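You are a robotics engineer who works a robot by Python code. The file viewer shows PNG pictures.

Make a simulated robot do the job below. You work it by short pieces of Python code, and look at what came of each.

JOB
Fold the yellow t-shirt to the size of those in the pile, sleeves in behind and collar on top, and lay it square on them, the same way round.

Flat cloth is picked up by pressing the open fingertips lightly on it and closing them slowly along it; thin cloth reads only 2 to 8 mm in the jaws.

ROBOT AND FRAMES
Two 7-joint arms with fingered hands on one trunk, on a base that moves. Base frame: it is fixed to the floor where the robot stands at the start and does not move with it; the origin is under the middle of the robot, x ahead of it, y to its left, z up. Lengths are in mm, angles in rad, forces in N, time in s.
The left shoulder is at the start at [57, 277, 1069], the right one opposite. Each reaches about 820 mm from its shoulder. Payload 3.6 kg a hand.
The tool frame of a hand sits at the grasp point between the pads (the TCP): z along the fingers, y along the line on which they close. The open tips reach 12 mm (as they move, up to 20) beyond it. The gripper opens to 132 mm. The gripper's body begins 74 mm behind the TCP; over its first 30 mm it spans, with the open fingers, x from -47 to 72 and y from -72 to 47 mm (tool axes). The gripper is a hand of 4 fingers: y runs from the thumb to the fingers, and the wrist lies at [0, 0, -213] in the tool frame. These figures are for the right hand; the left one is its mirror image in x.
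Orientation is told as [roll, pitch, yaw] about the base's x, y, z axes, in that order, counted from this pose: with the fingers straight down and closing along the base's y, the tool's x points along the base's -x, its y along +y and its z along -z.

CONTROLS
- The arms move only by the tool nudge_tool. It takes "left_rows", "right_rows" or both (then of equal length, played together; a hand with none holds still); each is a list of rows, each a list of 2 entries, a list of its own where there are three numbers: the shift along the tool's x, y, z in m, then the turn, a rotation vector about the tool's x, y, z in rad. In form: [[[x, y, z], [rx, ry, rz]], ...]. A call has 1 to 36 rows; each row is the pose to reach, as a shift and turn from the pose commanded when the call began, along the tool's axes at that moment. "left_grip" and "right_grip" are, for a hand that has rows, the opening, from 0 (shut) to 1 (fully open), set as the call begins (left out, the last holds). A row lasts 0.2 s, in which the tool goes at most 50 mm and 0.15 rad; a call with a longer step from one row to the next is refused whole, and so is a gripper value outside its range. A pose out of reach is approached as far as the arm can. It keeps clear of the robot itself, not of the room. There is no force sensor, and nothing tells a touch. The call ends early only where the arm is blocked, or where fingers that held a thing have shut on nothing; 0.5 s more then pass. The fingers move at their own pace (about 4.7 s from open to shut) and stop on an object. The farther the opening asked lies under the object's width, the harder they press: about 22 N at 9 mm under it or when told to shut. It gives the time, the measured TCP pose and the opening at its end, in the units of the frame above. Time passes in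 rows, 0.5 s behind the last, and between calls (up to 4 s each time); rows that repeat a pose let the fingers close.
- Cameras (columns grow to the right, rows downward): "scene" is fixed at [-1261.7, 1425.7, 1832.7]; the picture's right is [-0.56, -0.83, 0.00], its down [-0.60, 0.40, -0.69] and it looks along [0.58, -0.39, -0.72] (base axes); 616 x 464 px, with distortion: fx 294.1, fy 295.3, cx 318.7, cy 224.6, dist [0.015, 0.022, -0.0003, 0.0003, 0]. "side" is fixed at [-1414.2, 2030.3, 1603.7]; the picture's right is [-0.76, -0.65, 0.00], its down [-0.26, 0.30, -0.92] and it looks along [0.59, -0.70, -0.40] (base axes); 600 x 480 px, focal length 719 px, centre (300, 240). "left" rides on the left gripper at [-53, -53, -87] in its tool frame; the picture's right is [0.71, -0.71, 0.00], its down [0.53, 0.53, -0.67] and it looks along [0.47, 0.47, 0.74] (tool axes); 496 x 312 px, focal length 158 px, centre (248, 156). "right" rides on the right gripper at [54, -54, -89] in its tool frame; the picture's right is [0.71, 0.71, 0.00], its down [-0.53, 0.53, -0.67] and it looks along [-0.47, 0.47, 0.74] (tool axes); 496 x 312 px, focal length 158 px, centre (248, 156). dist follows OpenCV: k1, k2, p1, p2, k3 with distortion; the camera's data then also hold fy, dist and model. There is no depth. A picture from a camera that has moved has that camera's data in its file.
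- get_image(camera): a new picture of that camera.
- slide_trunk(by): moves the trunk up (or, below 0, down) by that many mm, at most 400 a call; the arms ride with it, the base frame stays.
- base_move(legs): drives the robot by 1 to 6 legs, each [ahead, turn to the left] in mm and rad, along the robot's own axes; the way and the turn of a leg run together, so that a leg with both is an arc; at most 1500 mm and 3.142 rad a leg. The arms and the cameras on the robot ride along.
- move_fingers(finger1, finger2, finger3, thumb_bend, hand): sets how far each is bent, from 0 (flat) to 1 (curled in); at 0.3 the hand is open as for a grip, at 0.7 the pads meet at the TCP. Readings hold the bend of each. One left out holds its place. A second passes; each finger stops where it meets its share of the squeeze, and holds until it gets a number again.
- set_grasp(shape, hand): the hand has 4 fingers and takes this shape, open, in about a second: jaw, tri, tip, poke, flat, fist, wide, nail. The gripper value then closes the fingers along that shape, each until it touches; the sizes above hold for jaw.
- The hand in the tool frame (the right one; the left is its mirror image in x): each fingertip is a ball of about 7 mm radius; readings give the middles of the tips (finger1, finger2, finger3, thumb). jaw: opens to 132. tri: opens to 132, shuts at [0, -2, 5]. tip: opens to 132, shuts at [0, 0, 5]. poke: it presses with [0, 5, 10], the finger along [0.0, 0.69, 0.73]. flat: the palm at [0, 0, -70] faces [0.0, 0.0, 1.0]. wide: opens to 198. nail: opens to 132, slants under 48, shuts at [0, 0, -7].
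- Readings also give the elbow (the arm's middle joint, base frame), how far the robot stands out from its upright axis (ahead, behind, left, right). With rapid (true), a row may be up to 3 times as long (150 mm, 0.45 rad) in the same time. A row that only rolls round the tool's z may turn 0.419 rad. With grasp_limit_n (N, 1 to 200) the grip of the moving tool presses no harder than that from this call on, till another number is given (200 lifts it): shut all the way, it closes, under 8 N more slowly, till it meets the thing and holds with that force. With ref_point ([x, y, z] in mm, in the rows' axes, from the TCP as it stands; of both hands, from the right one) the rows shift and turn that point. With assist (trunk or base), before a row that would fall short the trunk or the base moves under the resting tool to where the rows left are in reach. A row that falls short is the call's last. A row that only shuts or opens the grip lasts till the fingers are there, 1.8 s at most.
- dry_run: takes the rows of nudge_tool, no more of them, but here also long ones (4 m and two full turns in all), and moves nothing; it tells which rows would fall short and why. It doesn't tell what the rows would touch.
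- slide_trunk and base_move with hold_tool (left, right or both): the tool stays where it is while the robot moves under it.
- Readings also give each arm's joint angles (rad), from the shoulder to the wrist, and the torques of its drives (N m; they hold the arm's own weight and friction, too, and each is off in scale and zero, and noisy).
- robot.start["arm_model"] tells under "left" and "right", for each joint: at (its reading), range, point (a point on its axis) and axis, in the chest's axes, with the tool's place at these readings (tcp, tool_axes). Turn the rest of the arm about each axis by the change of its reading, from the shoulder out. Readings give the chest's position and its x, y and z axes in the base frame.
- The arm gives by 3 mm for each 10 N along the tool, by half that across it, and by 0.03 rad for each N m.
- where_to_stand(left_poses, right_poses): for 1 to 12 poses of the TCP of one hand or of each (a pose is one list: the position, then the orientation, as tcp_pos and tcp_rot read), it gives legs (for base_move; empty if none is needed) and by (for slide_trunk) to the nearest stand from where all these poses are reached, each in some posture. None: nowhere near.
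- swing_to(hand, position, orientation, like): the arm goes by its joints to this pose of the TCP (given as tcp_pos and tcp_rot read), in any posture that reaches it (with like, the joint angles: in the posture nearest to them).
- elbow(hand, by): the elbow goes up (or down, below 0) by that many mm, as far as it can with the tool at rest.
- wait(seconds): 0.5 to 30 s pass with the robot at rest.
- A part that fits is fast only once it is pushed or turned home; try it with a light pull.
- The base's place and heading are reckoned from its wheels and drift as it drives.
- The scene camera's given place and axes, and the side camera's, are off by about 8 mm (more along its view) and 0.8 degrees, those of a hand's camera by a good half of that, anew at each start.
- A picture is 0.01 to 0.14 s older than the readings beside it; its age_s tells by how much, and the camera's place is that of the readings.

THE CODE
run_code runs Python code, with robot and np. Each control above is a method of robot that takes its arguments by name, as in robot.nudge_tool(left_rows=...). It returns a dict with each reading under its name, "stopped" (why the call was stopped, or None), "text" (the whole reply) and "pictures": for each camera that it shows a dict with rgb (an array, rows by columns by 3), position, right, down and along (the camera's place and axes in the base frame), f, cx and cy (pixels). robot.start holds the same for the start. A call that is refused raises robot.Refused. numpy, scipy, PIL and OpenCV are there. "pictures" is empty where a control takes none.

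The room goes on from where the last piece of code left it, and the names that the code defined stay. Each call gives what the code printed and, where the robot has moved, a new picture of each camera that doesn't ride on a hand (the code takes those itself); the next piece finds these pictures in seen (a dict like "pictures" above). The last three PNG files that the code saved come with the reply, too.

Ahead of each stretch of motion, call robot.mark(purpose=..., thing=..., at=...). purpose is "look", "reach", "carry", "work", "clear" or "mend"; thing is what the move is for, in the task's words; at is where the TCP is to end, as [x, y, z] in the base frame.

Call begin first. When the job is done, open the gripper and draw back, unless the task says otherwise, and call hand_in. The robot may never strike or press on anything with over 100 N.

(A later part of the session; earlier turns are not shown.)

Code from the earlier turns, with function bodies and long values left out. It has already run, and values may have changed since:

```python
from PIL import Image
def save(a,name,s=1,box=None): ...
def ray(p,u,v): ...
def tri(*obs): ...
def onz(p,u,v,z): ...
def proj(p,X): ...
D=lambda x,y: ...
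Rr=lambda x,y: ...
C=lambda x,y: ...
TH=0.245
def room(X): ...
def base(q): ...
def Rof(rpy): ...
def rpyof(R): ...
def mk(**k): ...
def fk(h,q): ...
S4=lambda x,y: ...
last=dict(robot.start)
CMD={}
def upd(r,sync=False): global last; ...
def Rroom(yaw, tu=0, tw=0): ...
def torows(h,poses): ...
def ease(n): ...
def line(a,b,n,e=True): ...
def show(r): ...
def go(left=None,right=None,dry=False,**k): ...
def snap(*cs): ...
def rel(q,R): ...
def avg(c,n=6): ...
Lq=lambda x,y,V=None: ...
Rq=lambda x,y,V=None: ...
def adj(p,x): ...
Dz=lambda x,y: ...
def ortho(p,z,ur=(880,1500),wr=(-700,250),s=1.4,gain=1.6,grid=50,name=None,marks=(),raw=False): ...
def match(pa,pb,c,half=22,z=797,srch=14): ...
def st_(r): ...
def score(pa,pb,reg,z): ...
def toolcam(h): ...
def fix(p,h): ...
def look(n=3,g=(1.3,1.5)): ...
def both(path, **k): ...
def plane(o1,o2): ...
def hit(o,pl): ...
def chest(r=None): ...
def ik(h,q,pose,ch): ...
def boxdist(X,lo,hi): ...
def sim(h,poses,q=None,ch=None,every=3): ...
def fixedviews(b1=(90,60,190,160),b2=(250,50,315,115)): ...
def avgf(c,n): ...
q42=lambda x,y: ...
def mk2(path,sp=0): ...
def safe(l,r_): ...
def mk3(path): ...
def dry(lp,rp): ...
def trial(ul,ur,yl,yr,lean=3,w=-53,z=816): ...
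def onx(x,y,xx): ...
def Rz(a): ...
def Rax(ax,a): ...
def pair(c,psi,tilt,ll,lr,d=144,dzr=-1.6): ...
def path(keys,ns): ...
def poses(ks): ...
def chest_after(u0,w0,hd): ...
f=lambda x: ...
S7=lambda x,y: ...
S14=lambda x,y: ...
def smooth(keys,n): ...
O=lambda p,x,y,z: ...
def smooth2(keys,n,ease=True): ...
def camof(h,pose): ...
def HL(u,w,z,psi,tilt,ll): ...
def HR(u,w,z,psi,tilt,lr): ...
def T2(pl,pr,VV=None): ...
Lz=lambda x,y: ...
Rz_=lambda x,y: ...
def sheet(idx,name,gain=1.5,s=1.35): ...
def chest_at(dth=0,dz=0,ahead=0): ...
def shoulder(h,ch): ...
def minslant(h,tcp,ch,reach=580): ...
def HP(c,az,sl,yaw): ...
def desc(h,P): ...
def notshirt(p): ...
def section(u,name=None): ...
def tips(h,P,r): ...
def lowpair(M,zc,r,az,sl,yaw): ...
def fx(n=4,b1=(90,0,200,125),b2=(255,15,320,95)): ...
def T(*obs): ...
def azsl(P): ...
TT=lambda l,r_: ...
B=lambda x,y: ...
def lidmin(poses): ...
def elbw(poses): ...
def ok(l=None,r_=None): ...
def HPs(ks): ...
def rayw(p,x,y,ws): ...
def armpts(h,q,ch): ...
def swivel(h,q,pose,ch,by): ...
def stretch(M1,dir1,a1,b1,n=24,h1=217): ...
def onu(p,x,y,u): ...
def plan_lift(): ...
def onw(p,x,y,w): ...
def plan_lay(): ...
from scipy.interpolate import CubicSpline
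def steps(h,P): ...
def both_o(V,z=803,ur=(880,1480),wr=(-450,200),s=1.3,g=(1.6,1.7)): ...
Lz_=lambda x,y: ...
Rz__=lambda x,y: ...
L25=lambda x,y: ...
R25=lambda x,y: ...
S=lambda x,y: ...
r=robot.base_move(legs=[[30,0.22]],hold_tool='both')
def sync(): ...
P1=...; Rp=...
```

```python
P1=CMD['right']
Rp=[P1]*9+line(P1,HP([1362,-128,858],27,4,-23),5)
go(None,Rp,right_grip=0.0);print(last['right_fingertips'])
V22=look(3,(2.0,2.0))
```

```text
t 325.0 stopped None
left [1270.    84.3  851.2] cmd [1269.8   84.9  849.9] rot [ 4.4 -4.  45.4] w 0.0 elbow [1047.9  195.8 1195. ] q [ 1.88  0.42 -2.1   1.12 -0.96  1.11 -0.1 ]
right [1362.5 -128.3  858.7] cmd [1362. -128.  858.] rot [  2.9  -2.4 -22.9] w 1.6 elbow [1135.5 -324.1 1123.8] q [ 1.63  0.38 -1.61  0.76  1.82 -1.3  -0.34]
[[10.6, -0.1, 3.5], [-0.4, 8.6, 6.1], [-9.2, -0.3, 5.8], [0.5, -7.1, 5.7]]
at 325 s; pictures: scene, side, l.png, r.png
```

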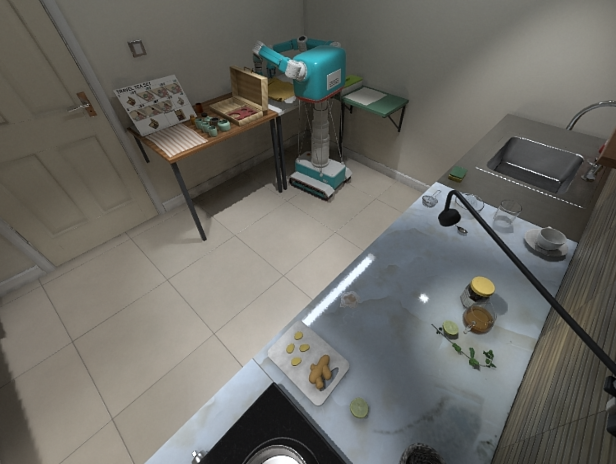

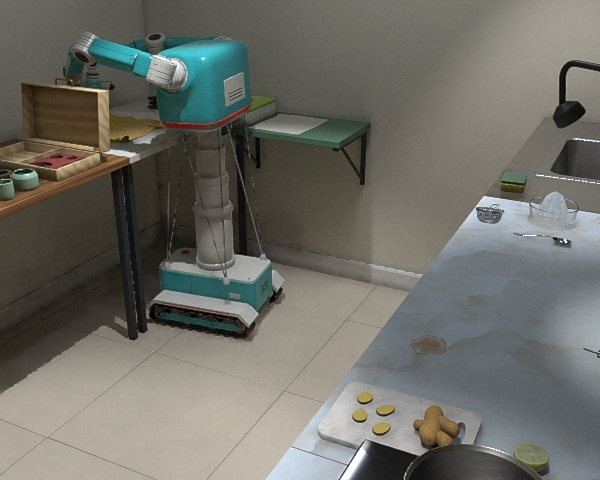

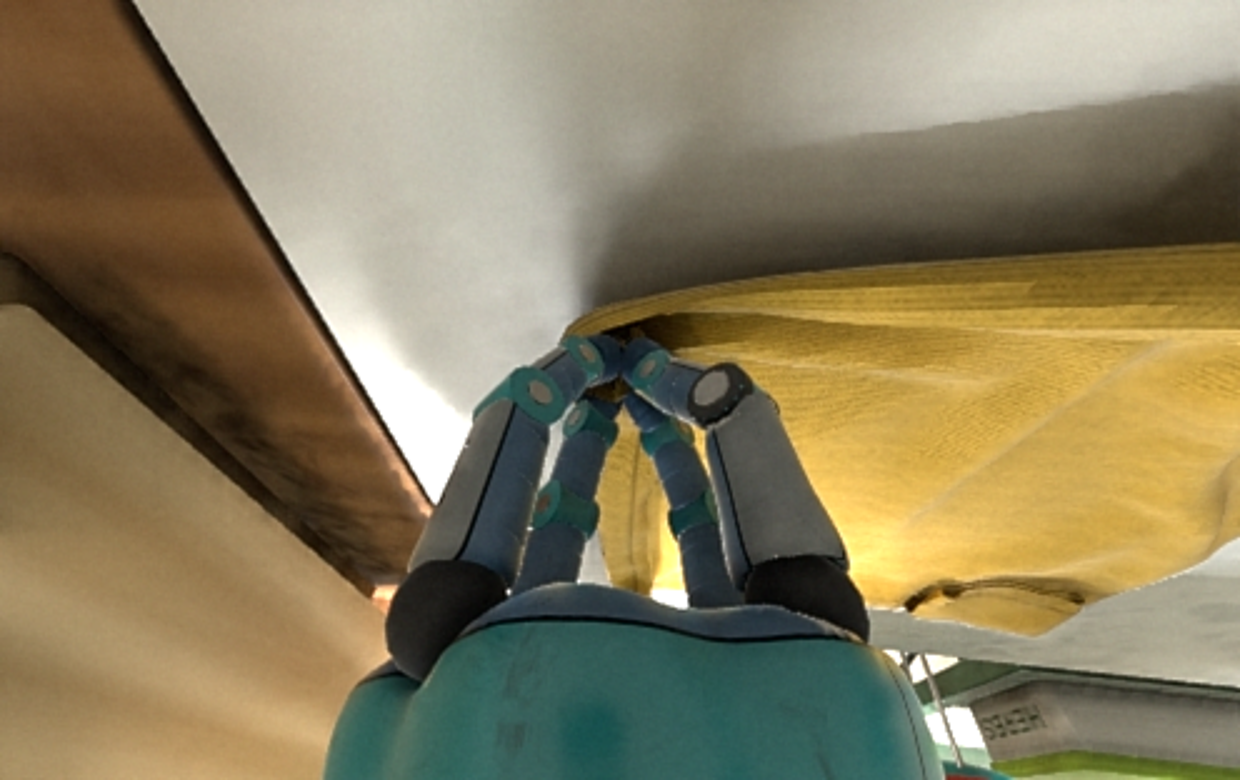

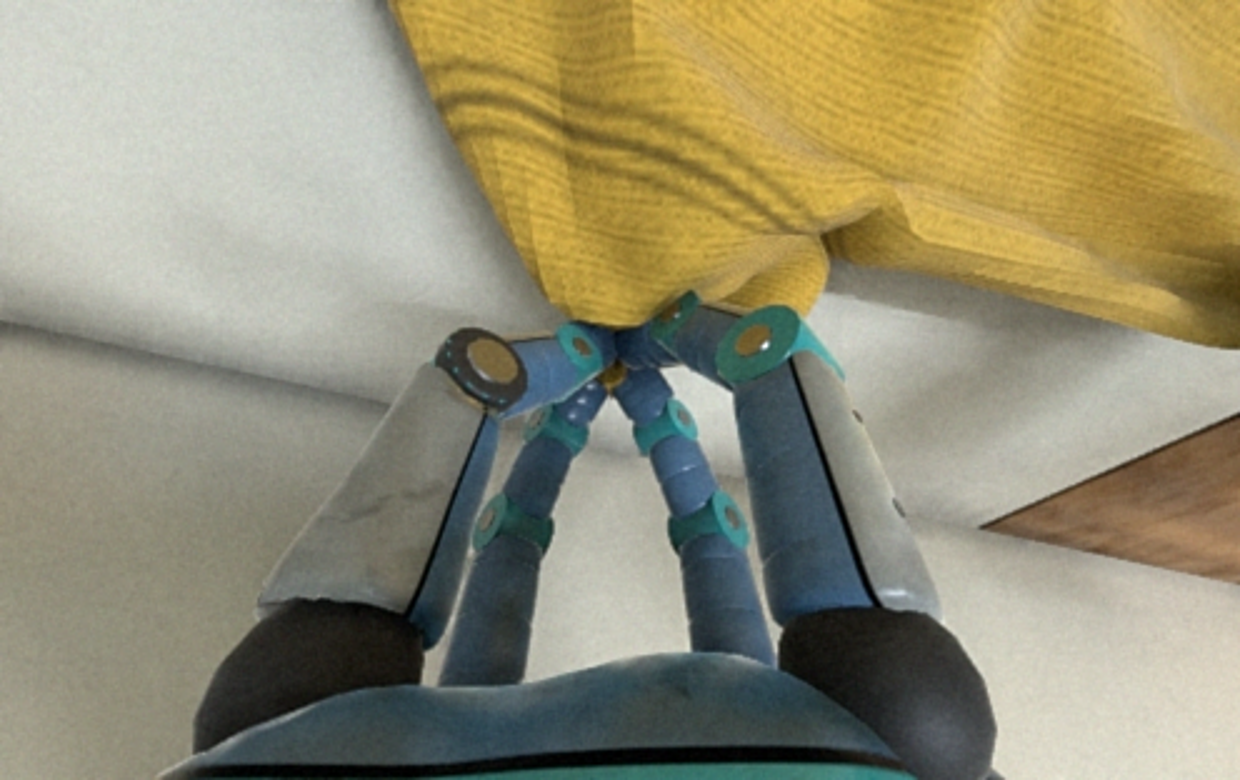

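```python
print(last['left_joint torques'],last['right_joint torques'])
Lp=line(CMD['left'],HP([1276,128,856],90,12,45),7);Rp=line(CMD['right'],HP([1366,-155,862],27,4,-23),7)
sim('left',Lp,every=7)
if ok(Lp,Rp):
    robot.mark(purpose='work',thing='yellow t-shirt hem',at=[float(x) for x in Lp[-1][0]])
    go(Lp,Rp);print(last['left_joint torques'],last['right_joint torques'])
    V23=look(3,(2.0,2.0))
```

```text
[15.76, 5.3, 2.86, -3.33, -0.07, 0.04, -0.04] [15.05, 5.04, 4.43, -0.75, -0.16, -0.07, -0.08]
left 6 q [ 1.89  0.43 -2.16  1.1  -1.01  1.14 -0.14] minmargin 0.41 j3 err 0.000 elbow [1047.  201. 1197.] wrist [1276.   84. 1064.] lid 111
reach True lid 106 relbow -350
t 327.3 stopped None
left [1276.8  126.4  857.7] cmd [1276.  128.  856.] rot [ 8.5 -8.6 44.3] w 0.0 elbow [1046.   201.2 1199.2] q [ 1.89  0.44 -2.15  1.11 -1.02  1.15 -0.13]
right [1365.5 -153.5  862.8] cmd [1366. -155.  862.] rot [  3.   -2.3 -22.9] w 1.6 elbow [1139.2 -349.8 1130.1] q [ 1.62  0.46 -1.6   0.85  1.81 -1.3  -0.34]
[14.84, 6.59, 0.79, -3.92, -0.63, 0.86, 0.0] [14.59, 7.23, 3.51, -1.46, -0.92, -0.53, -0.1]
at 327 s; pictures: scene, side, l.png, r.png
```

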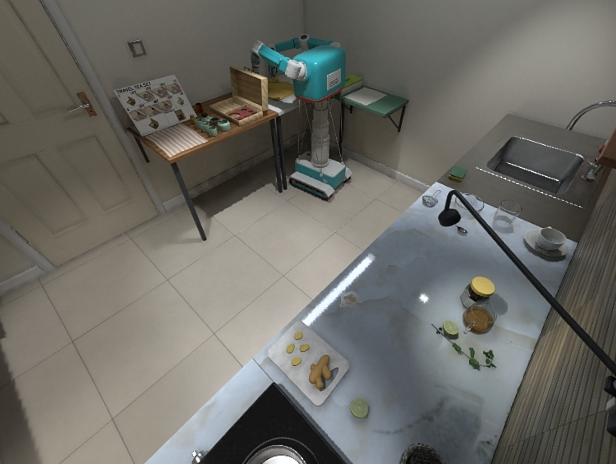

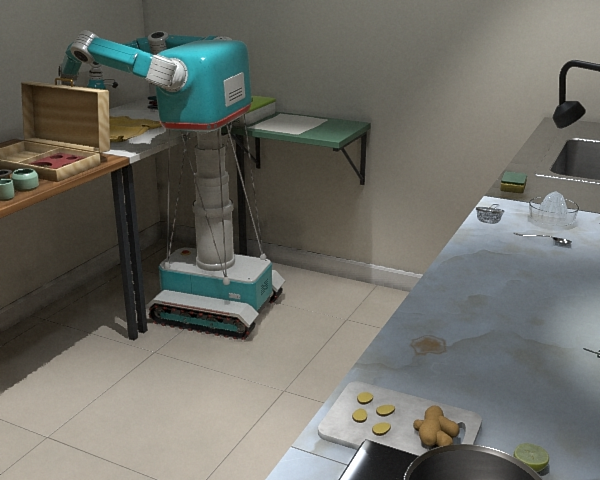

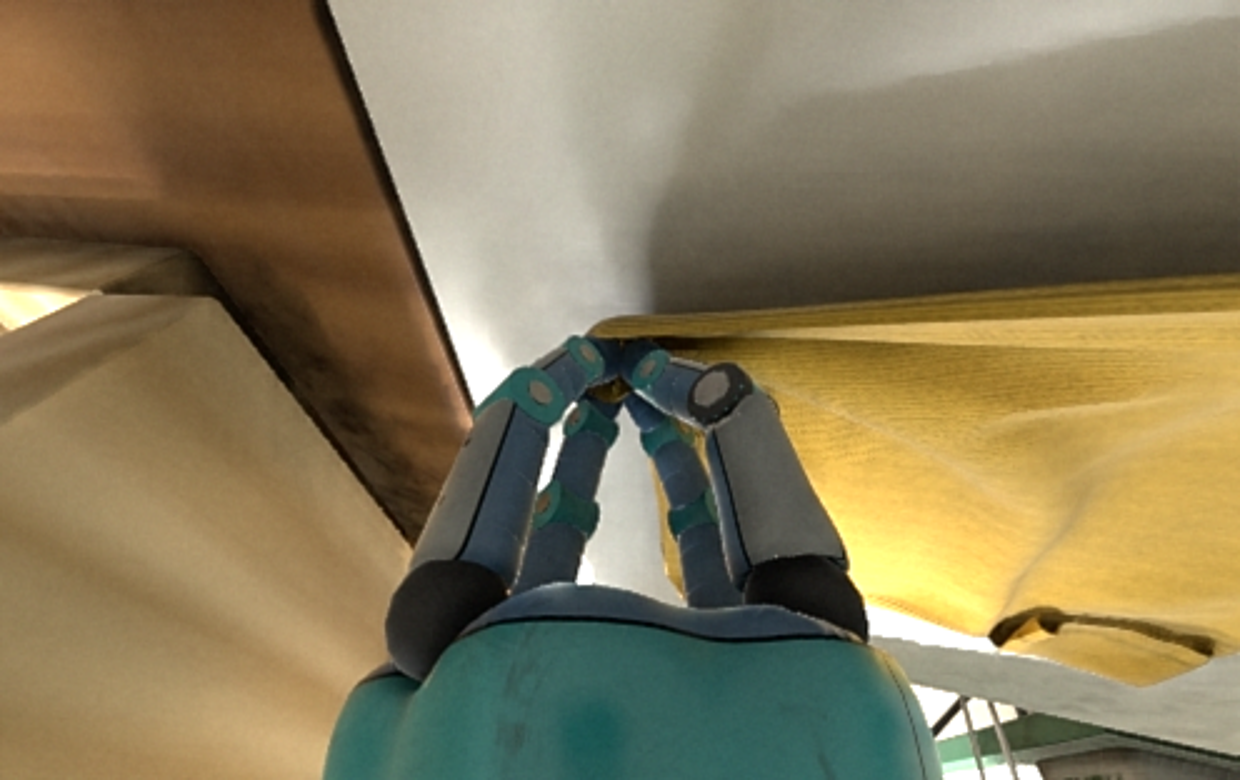

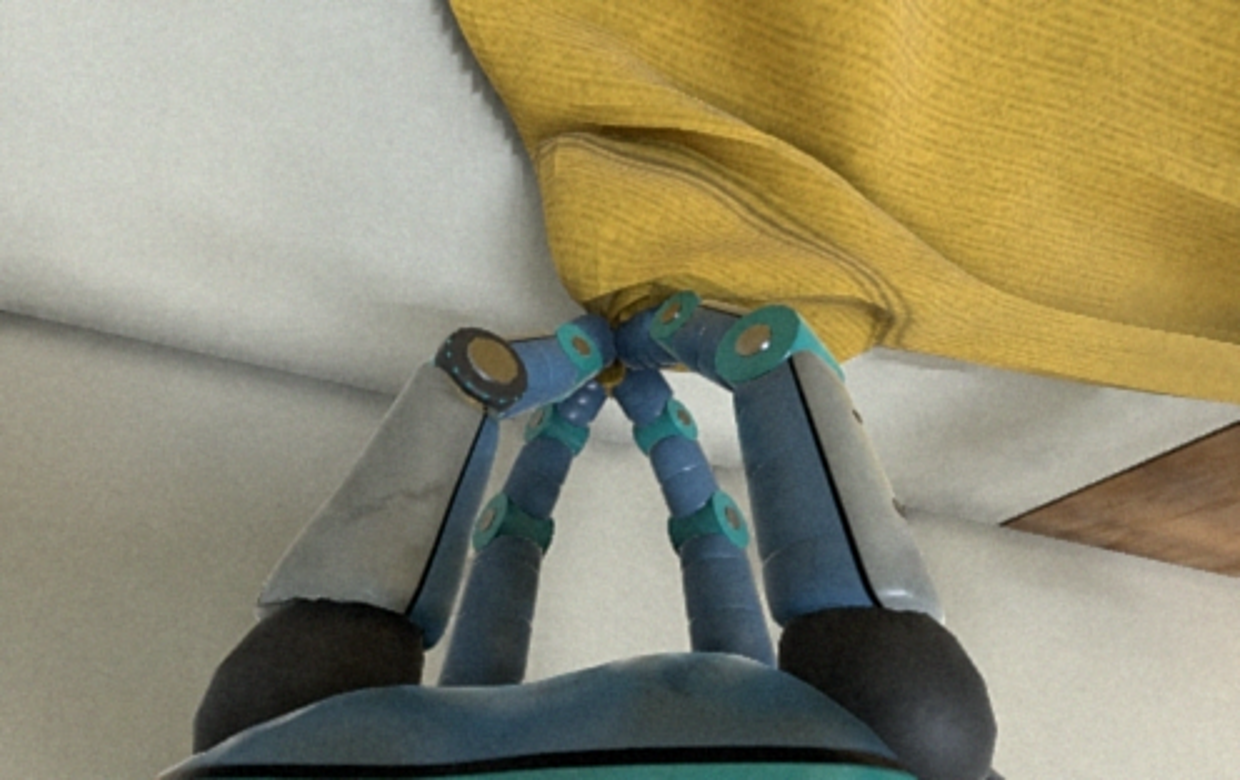

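```python
both_o(V23,806,(930,1420),(-330,200),1.6,(1.7,1.8))
a=np.mean([robot.get_image(camera='side')['pictures']['side']['rgb'] for _ in range(12)],0)
Image.fromarray(np.clip(a*1.9,0,255).astype(np.uint8)).crop((100,95,180,155)).resize((1280,960),Image.LANCZOS).save('f.png')
Image.fromarray(np.clip(V23['left']['rgb']*1.7,0,255).astype(np.uint8)).crop((210,110,370,260)).resize((1120,1050),Image.LANCZOS).save('l.png')
```

```text
at 328 s; pictures: o.png, f.png, l.png
```

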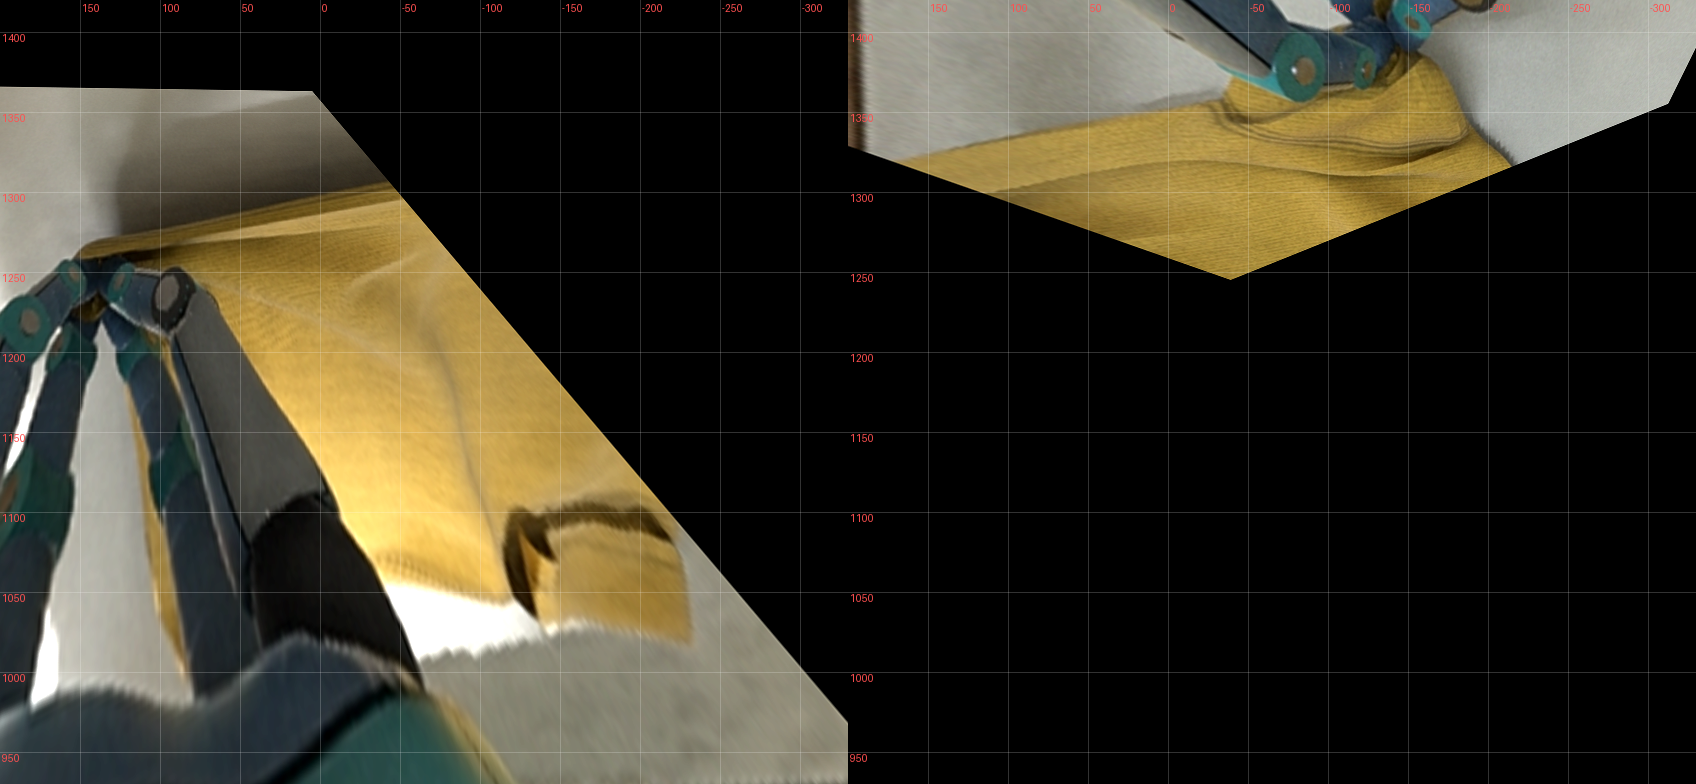

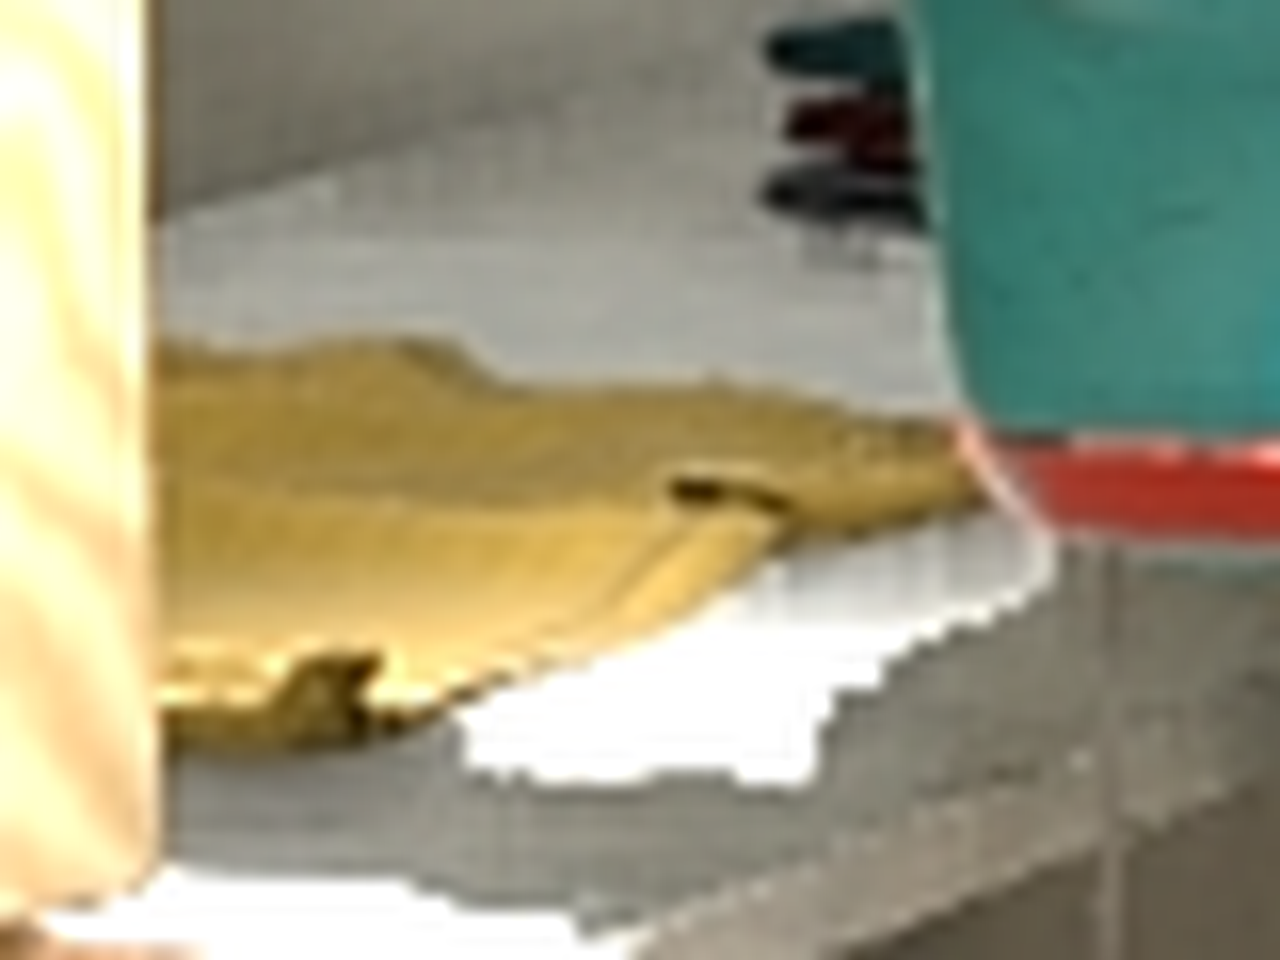

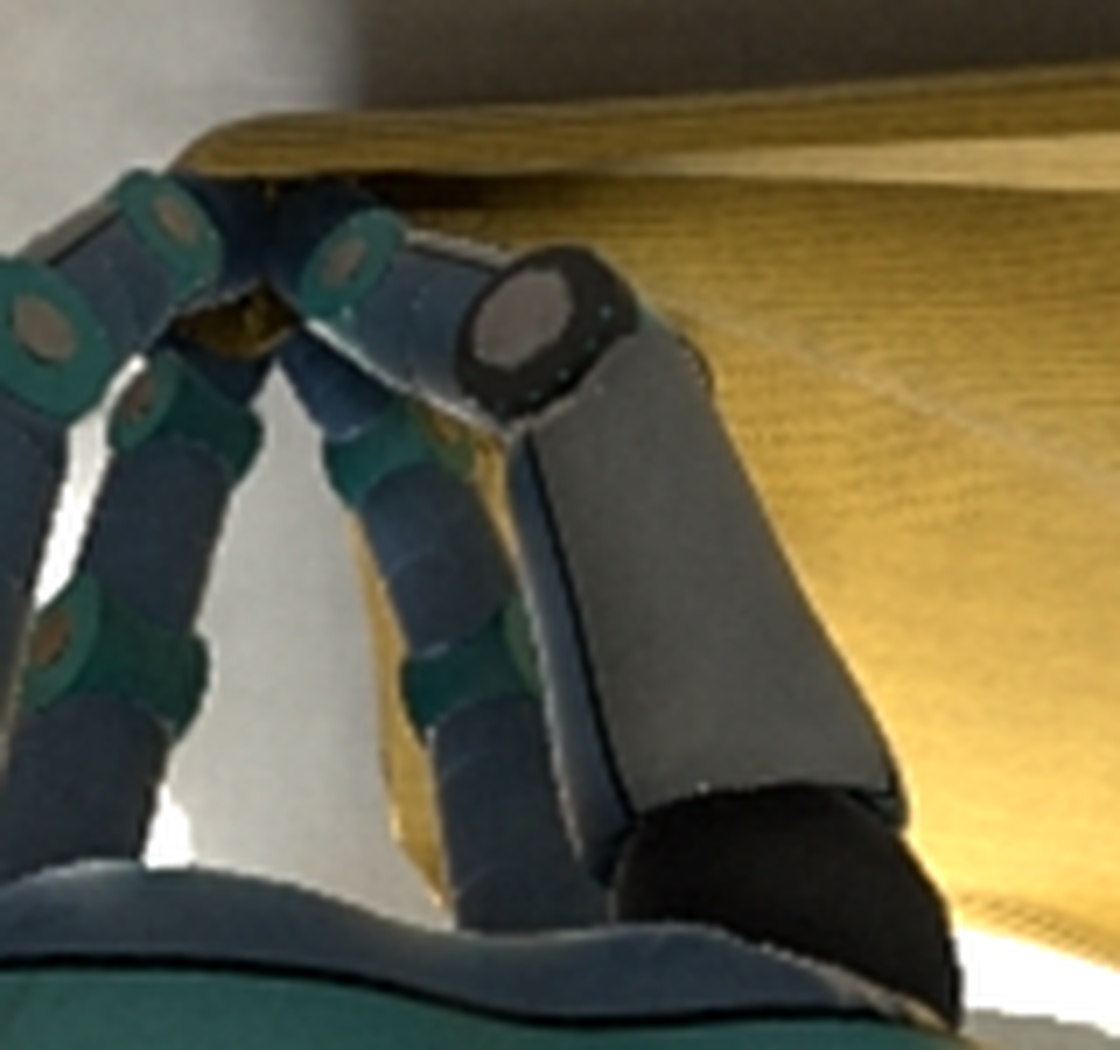

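```python
kl=smooth([[1276,128,856,90,12,45],[1235,118,960,90,6,42],[1150,102,1075,0,2,39],[1075,92,1160,0,8,36]],18)
kr=smooth([[1366,-155,862,27,4,-23],[1298,-157,990,27,6,-28],[1180,-170,1130,27,10,-34],[1078,-183,1228,27,16,-40]],18)
Lp,Rp=HPs(kl),HPs(kr);print([round(np.linalg.norm(a[0]-b[0])) for a,b in zip(Lp,Rp)],steps('left',Lp),steps('right',Rp))
sim('left',Lp,every=6);sim('right',Rp,every=6)
if ok(Lp,Rp):
    robot.mark(purpose='work',thing='yellow t-shirt hem',at=[float(x) for x in Lp[-1][0]])
    go(Lp,Rp)
    V24=look(3,(1.8,1.8));fx(6,(70,20,200,160),(250,15,320,110))
```

```text
[297, 295, 294, 291, 289, 286, 284, 281, 280, 279, 279, 280, 280, 281, 282, 283, 283, 283] (np.float64(37.0), np.float64(0.041)) (np.float64(47.0), np.float64(0.033))
left 5 q [ 2.03  0.59 -2.09  1.29 -0.95  1.21 -0.17] minmargin 0.48 j3 err 0.000 elbow [1022.  231. 1255.] wrist [1252.   94. 1146.] lid 134
left 11 q [ 2.41  0.97 -1.98  1.77 -0.82  1.3  -0.07] minmargin 0.56 j1 err 0.000 elbow [ 914.  296. 1358.] wrist [1122.  101. 1309.] lid 171
left 17 q [ 2.6   1.09 -1.92  1.92 -0.79  1.36  0.  ] minmargin 0.37 j1 err 0.000 elbow [ 857.  312. 1384.] wrist [1045.   92. 1371.] lid 217
right 5 q [ 1.79  0.67 -1.57  1.25  1.84 -1.36 -0.05] minmargin 0.64 j6 err 0.000 elbow [1132. -399. 1199.] wrist [1300. -165. 1172.] lid 404
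right 11 q [ 2.17  1.   -1.4   1.8   2.07 -1.55  0.48] minmargin 0.45 j6 err 0.000 elbow [1059. -472. 1320.] wrist [1118. -192. 1364.] lid 450
right 17 q [ 2.37  1.08 -1.31  1.9   2.22 -1.63  0.69] minmargin 0.38 j6 err 0.000 elbow [1015. -489. 1358.] wrist [1026. -210. 1433.] lid 489
reach True lid 107 relbow -489
t 331.8 stopped None
left [1075.2   90.5 1161.4] cmd [1075.   92. 1160.] rot [-4.5 -6.4 36.4] w 0.0 elbow [ 858.   310.2 1385.3] q [ 2.6   1.08 -1.91  1.91 -0.78  1.38  0.01]
right [1078.  -183.1 1228.8] cmd [1078. -183. 1228.] rot [ 14.5  -6.  -40.5] w 1.6 elbow [1010.6 -488.6 1361. ] q [ 2.39  1.08 -1.33  1.89  2.23 -1.62  0.68]
at 332 s; pictures: scene, side, l.png, r.png, f.png
```

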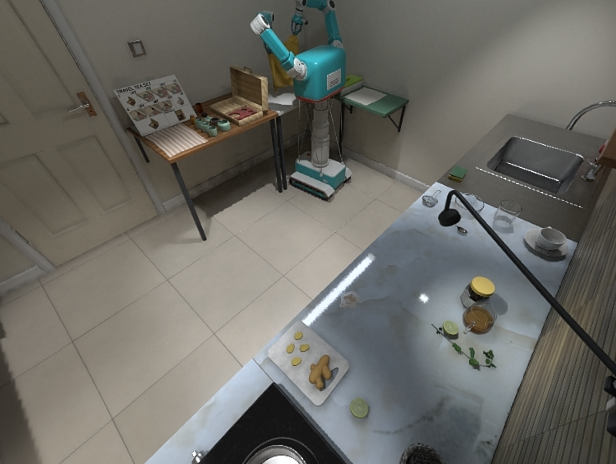

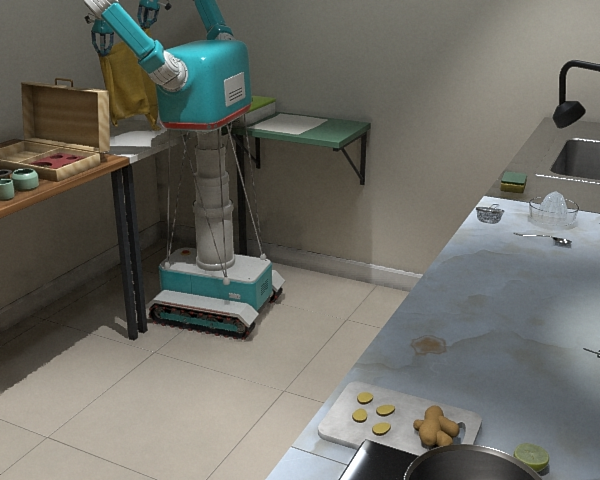

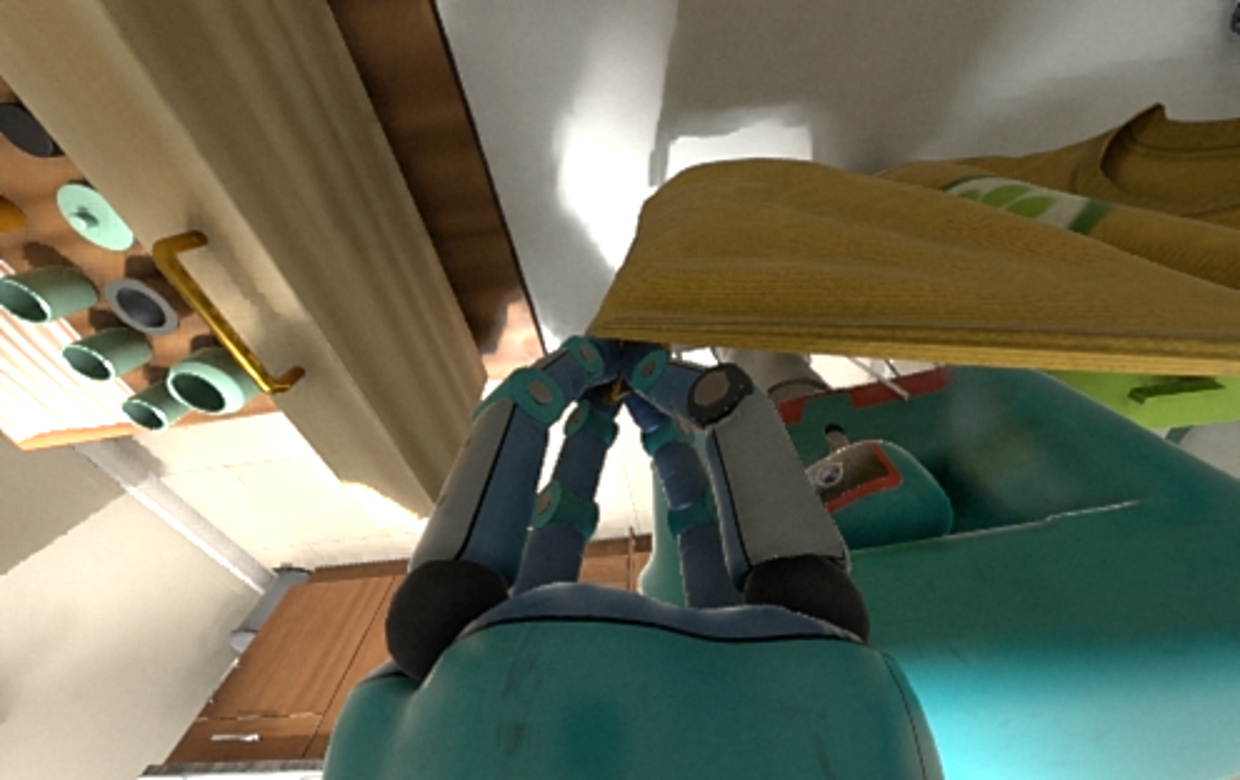

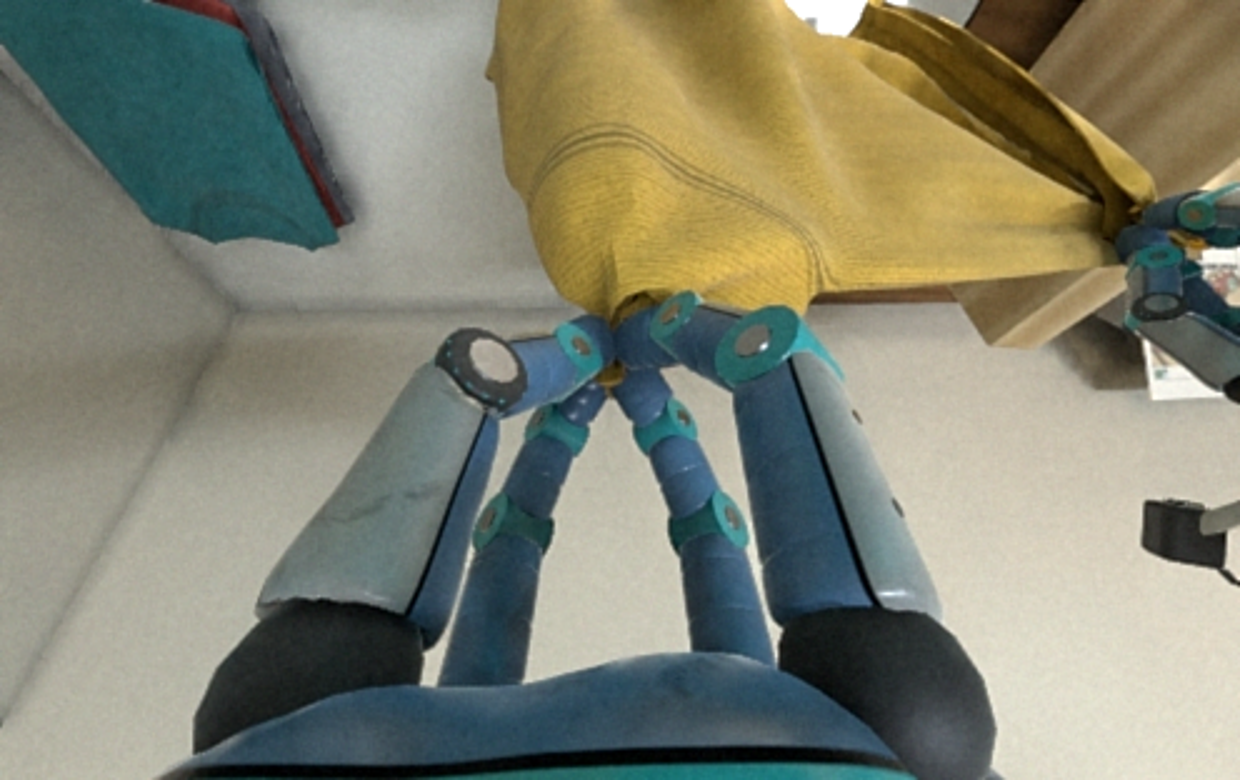

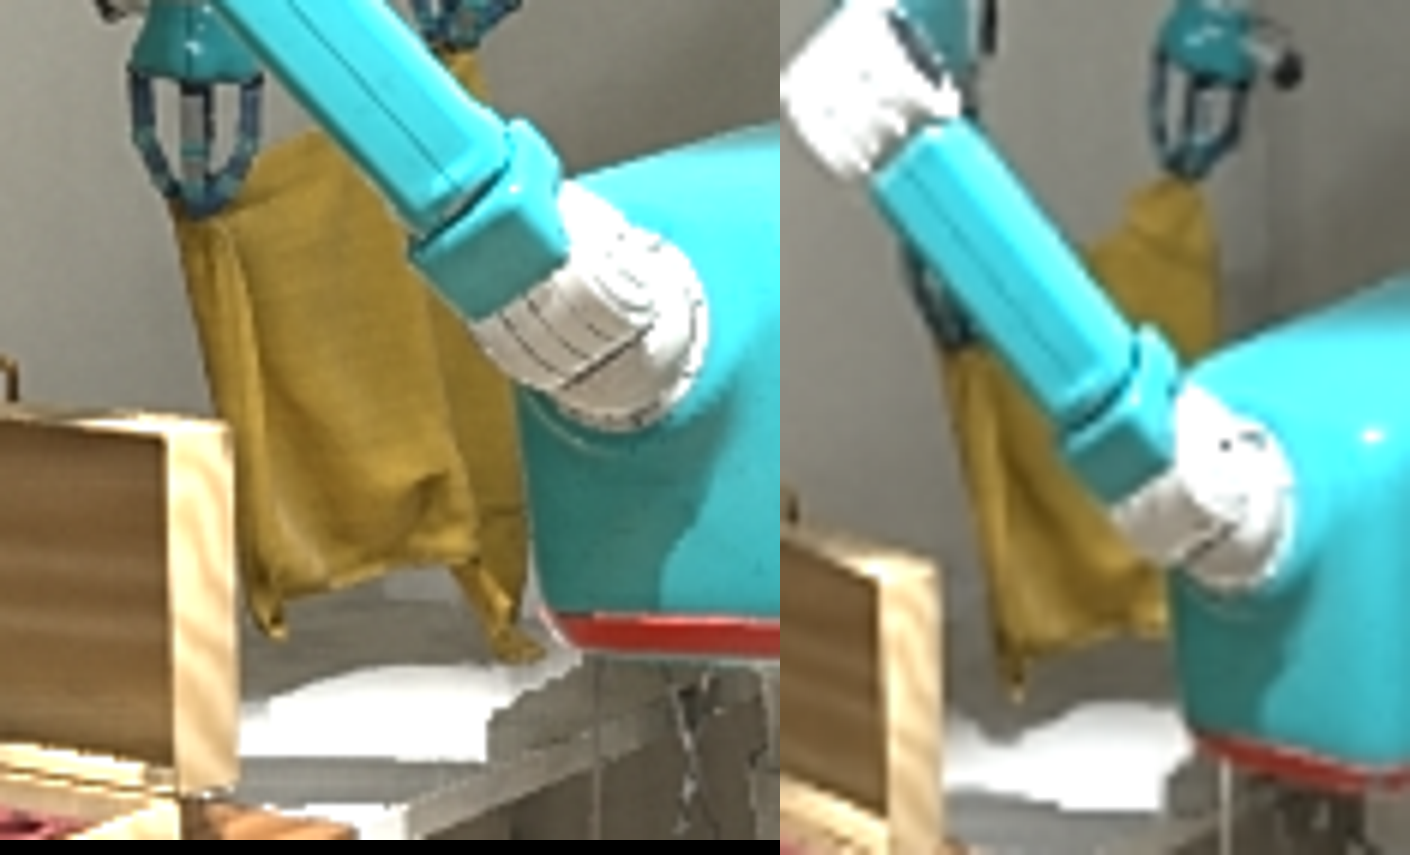

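```python
Lp=HPs([np.array([1075,92,1160,0,8,36])*(1-t)+np.array([1075,110,1160,0,8,-80])*t for t in (np.arange(1,9)/8)])
print(steps('left',Lp));sim('left',Lp,every=4)
if ok(Lp,None):
    try:
        go(Lp,None)
    except robot.Refused as e:
        print(e)
        Lp=HPs([np.array([1075,92,1160,0,8,36])*(1-t)+np.array([1075,110,1160,0,8,-80])*t for t in (np.arange(1,15)/14)]);go(Lp,None)
    print(last['left_joint torques'],last['right_joint torques'])
    V25=look(3,(1.8,1.8));fx(6,(70,20,200,160),(250,15,320,110))
```

```text
(np.float64(2.3), np.float64(0.253))
left 3 q [ 2.44  1.14 -1.72  1.93 -0.88  1.47 -0.94] minmargin 0.52 j1 err 0.000 elbow [ 874.  334. 1359.] wrist [1045.  101. 1371.] lid 210
left 7 q [ 2.3   1.17 -1.55  1.94 -0.95  1.55 -1.91] minmargin 0.45 j6 err 0.000 elbow [ 887.  350. 1336.] wrist [1045.  110. 1371.] lid 204
reach True lid 177 relbow 0
row 1 steps farther than a row can; nothing moved
t 335.7 stopped None
left [1074.8  109.7 1160.7] cmd [1075.  110. 1160.] rot [  8.   -1.5 -80.2] w 0.0 elbow [ 887.5  350.2 1336.1] q [ 2.3   1.17 -1.53  1.94 -0.95  1.56 -1.9 ]
right [1077.8 -183.4 1228.9] cmd [1078. -183. 1228.] rot [ 14.5  -6.  -40.5] w 1.6 elbow [1011.4 -489.9 1361.1] q [ 2.39  1.08 -1.33  1.89  2.23 -1.62  0.68]
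[9.42, 1.07, 3.63, -3.47, -0.07, 0.05, -0.03] [7.44, 2.06, 4.28, -2.6, -0.32, -0.12, -0.01]
at 336 s; pictures: scene, side, l.png, r.png, f.png
```

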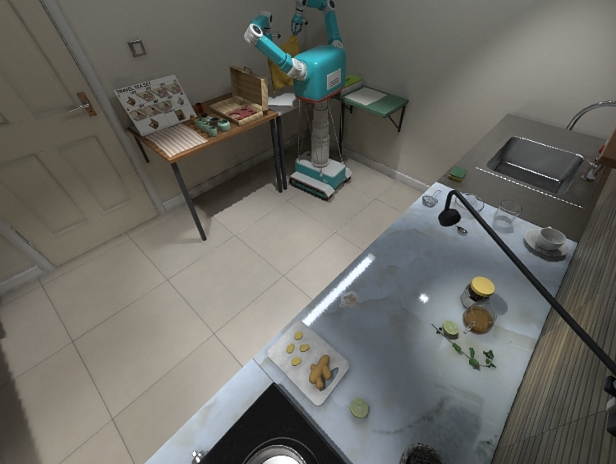

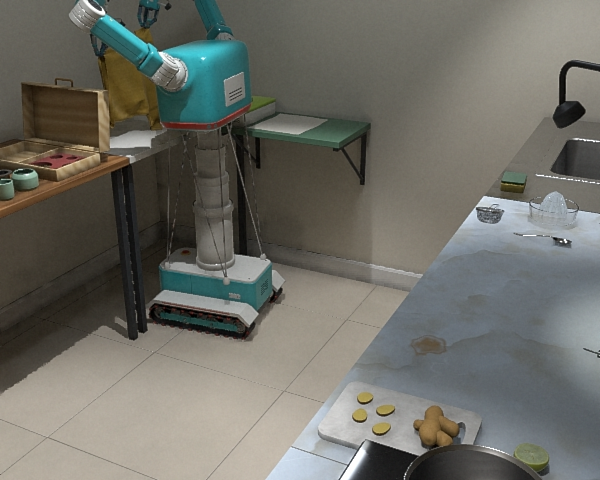

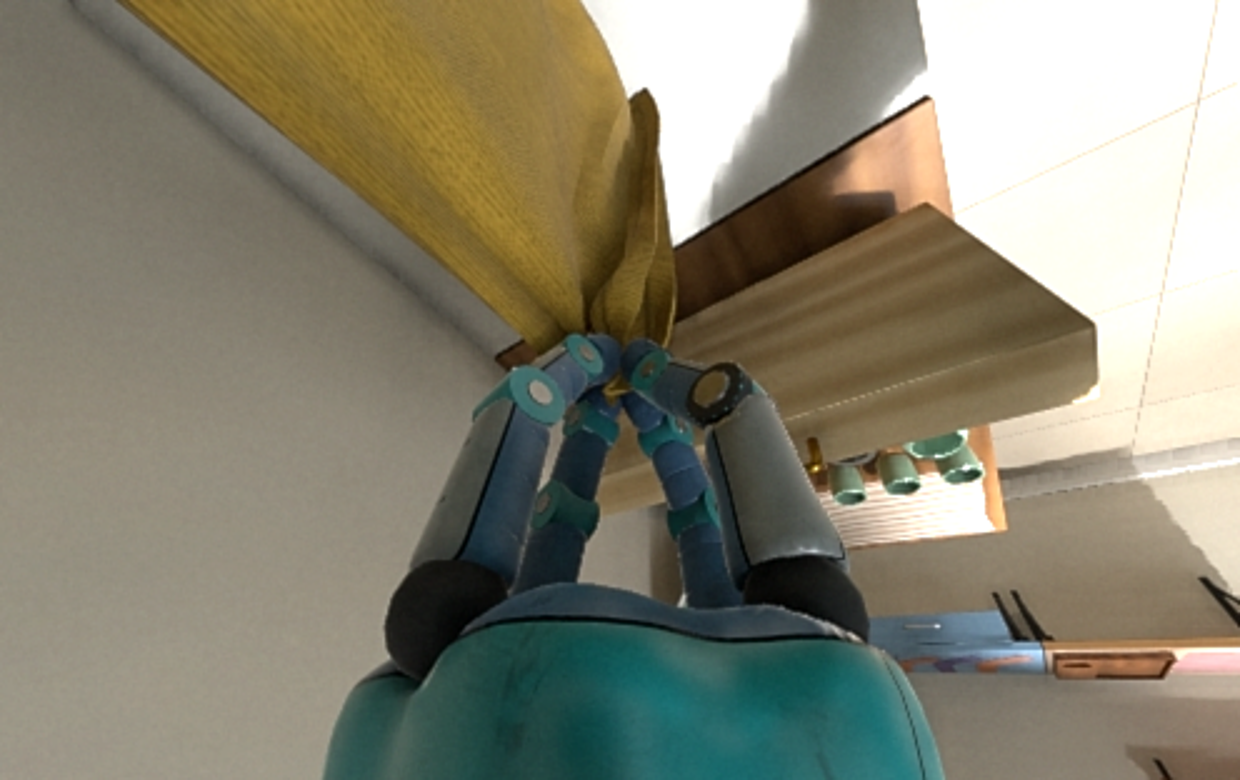

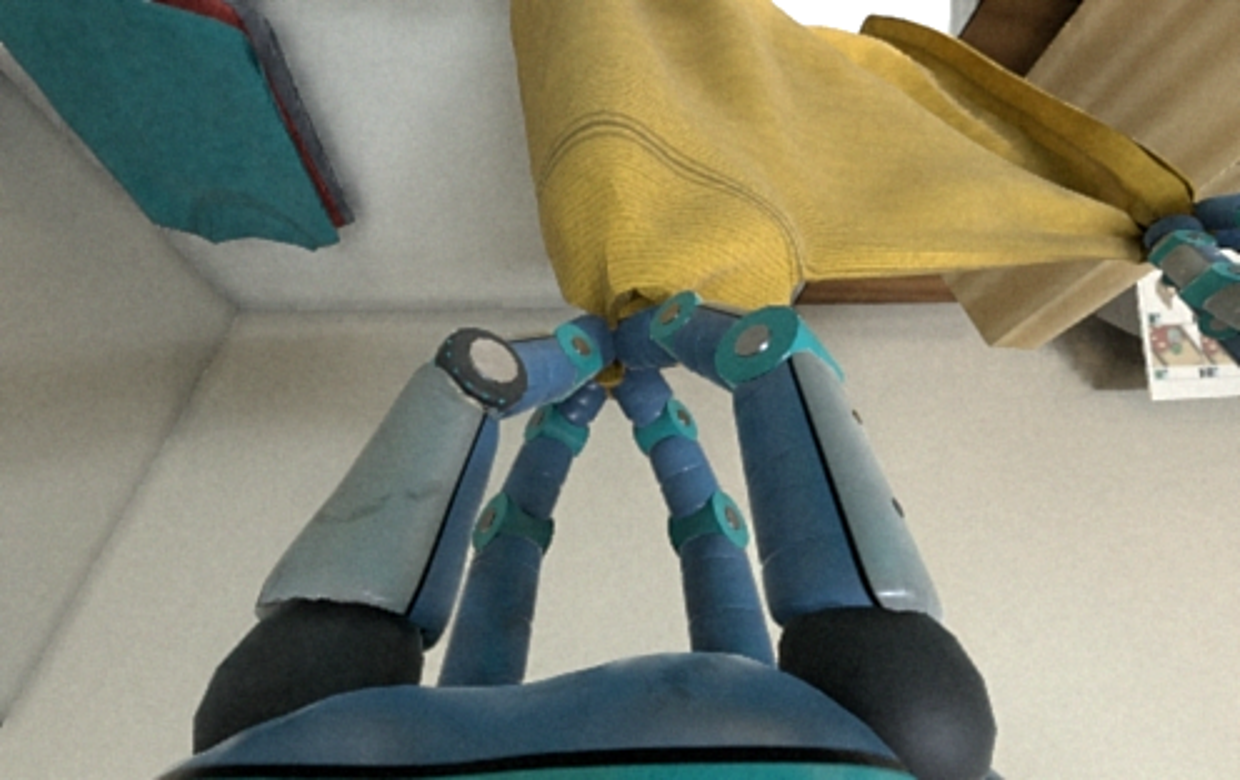

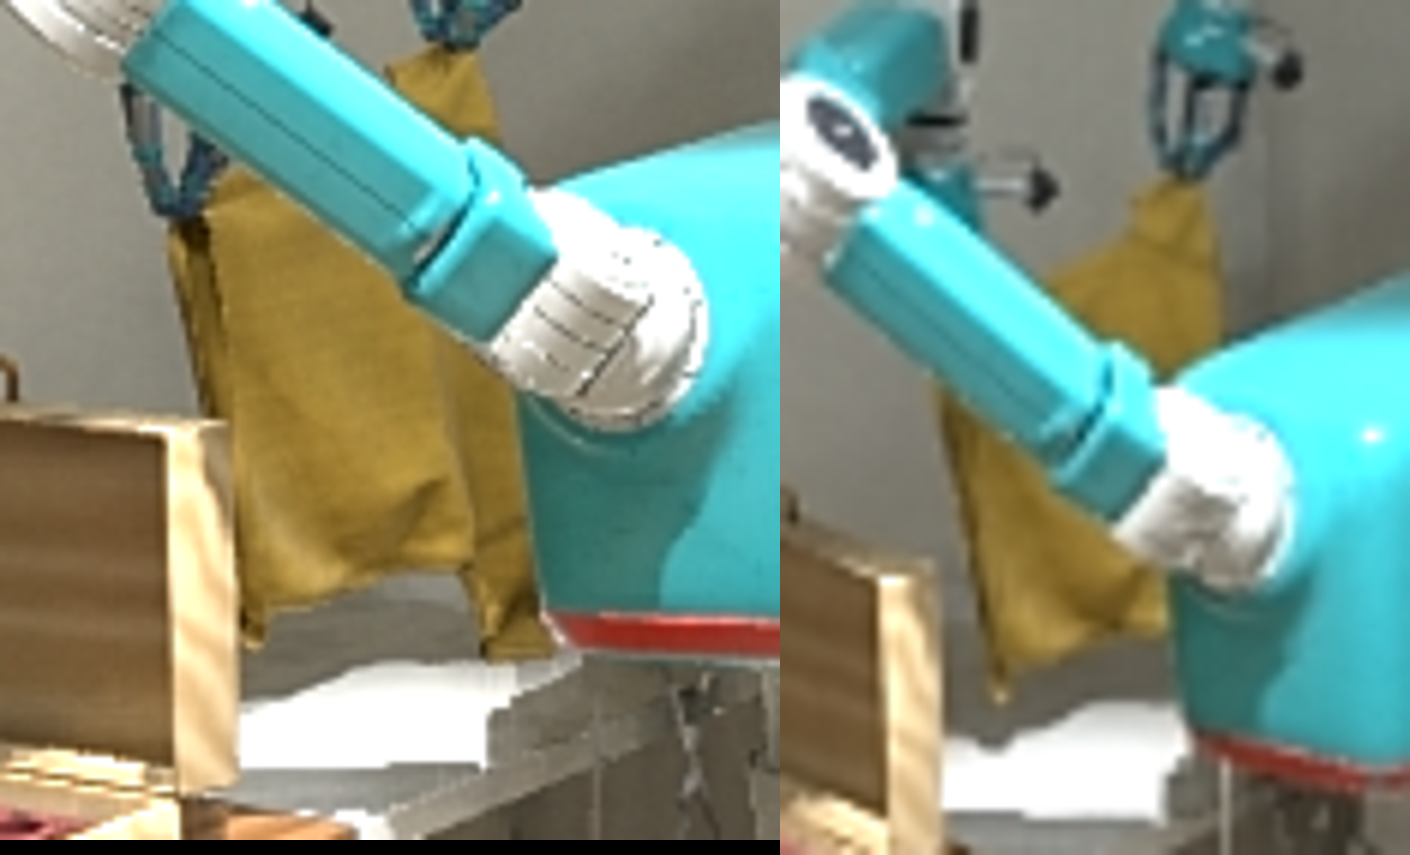

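```python
ts=np.array([0,.28,.42,.62,.82,1]);t=np.arange(1,27)/26;t=0.6*t+0.4*(3*t*t-2*t**3)
kl=[[1075,110,1160,0,8,-80],[1046,112,1150,0,8,-120],[1066,108,1112,0,7,-128],[1135,102,1042,0,5,-130],[1212,98,965,0,3,-130],[1278,95,892,0,2,-130]]
kr=[[1078,-183,1228,27,16,-40],[1048,-190,1218,27,16,-40],[1068,-194,1180,27,14,-40],[1137,-200,1110,27,10,-40],[1214,-204,1033,27,6,-40],[1280,-207,958,27,4,-40]]
Lp,Rp=HPs(CubicSpline(ts,kl,bc_type='natural')(t)),HPs(CubicSpline(ts,kr,bc_type='natural')(t))
print([round(np.linalg.norm(a[0]-b[0])) for a,b in zip(Lp,Rp)],steps('left',Lp),steps('right',Rp))
sim('left',Lp,every=5);sim('right',Rp,every=9);print(ok(Lp,Rp))
```

```text
[302, 303, 304, 306, 307, 308, 309, 310, 310, 310, 310, 309, 309, 309, 310, 310, 310, 310, 310, 310, 310, 309, 309, 309, 309, 309] (np.float64(24.4), np.float64(0.095)) (np.float64(24.4), np.float64(0.017))
left 4 q [ 2.27  1.22 -1.45  2.01 -0.94  1.59 -2.27] minmargin 0.41 j6 err 0.000 elbow [ 881.  362. 1329.] wrist [1021.  112. 1373.] lid 205
left 9 q [ 2.17  1.2  -1.42  2.07 -1.    1.55 -2.59] minmargin 0.41 j7 err 0.000 elbow [ 895.  366. 1313.] wrist [1027.  110. 1341.] lid 183
left 14 q [ 2.    1.05 -1.51  1.93 -1.18  1.44 -2.74] minmargin 0.26 j7 err 0.000 elbow [ 949.  347. 1277.] wrist [1104.  103. 1264.] lid 150
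left 19 q [ 1.83  0.83 -1.59  1.6  -1.28  1.36 -2.91] minmargin 0.10 j7 err 0.000 elbow [1002.  309. 1225.] wrist [1196.   98. 1182.] lid 130
left 24 q [ 1.71  0.63 -1.63  1.24 -1.32  1.31 -3.09] minmargin -0.08 j7 err 0.000 elbow [1035.  267. 1173.] wrist [1261.   96. 1115.] lid 81
left 25 q [ 1.69  0.59 -1.63  1.17 -1.32  1.31 -3.12] minmargin -0.12 j7 err 0.000 elbow [1039.  259. 1164.] wrist [1271.   95. 1105.] lid 75
right 8 q [ 2.39  1.12 -1.32  2.03  2.26 -1.57  0.76] minmargin 0.43 j6 err 0.000 elbow [1005. -501. 1360.] wrist [1000. -217. 1415.] lid 488
right 17 q [ 2.04  1.05 -1.52  1.9   1.98 -1.42  0.52] minmargin 0.59 j6 err 0.000 elbow [1072. -494. 1288.] wrist [1152. -215. 1281.] lid 456
right 25 q [ 1.81  0.87 -1.63  1.53  1.86 -1.32  0.25] minmargin 0.69 j6 err 0.000 elbow [1117. -457. 1218.] wrist [1267. -214. 1170.] lid 454
left hand would fall short: row 25, 26 (row 25: joint 7 at its end (1 is at the shoulder); short by 16.0 mm and 0.0 rad; another posture of the arm reaches the last pose; with assist the robot looks for a place from which the rows are in reach)
left fingertips at the last pose, as now bent (base frame): [[1213.0, 394.0, 885.0], [1224.0, 399.0, 883.0], [1220.0, 408.0, 887.0], [1210.0, 406.0, 886.0]]
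right fingertips at the last pose, as now bent (base frame): [[1282.0, 115.0, 956.0], [1296.0, 117
reach False lid 73 relbow -505
False
at 336 s; pictures: scene, side
```

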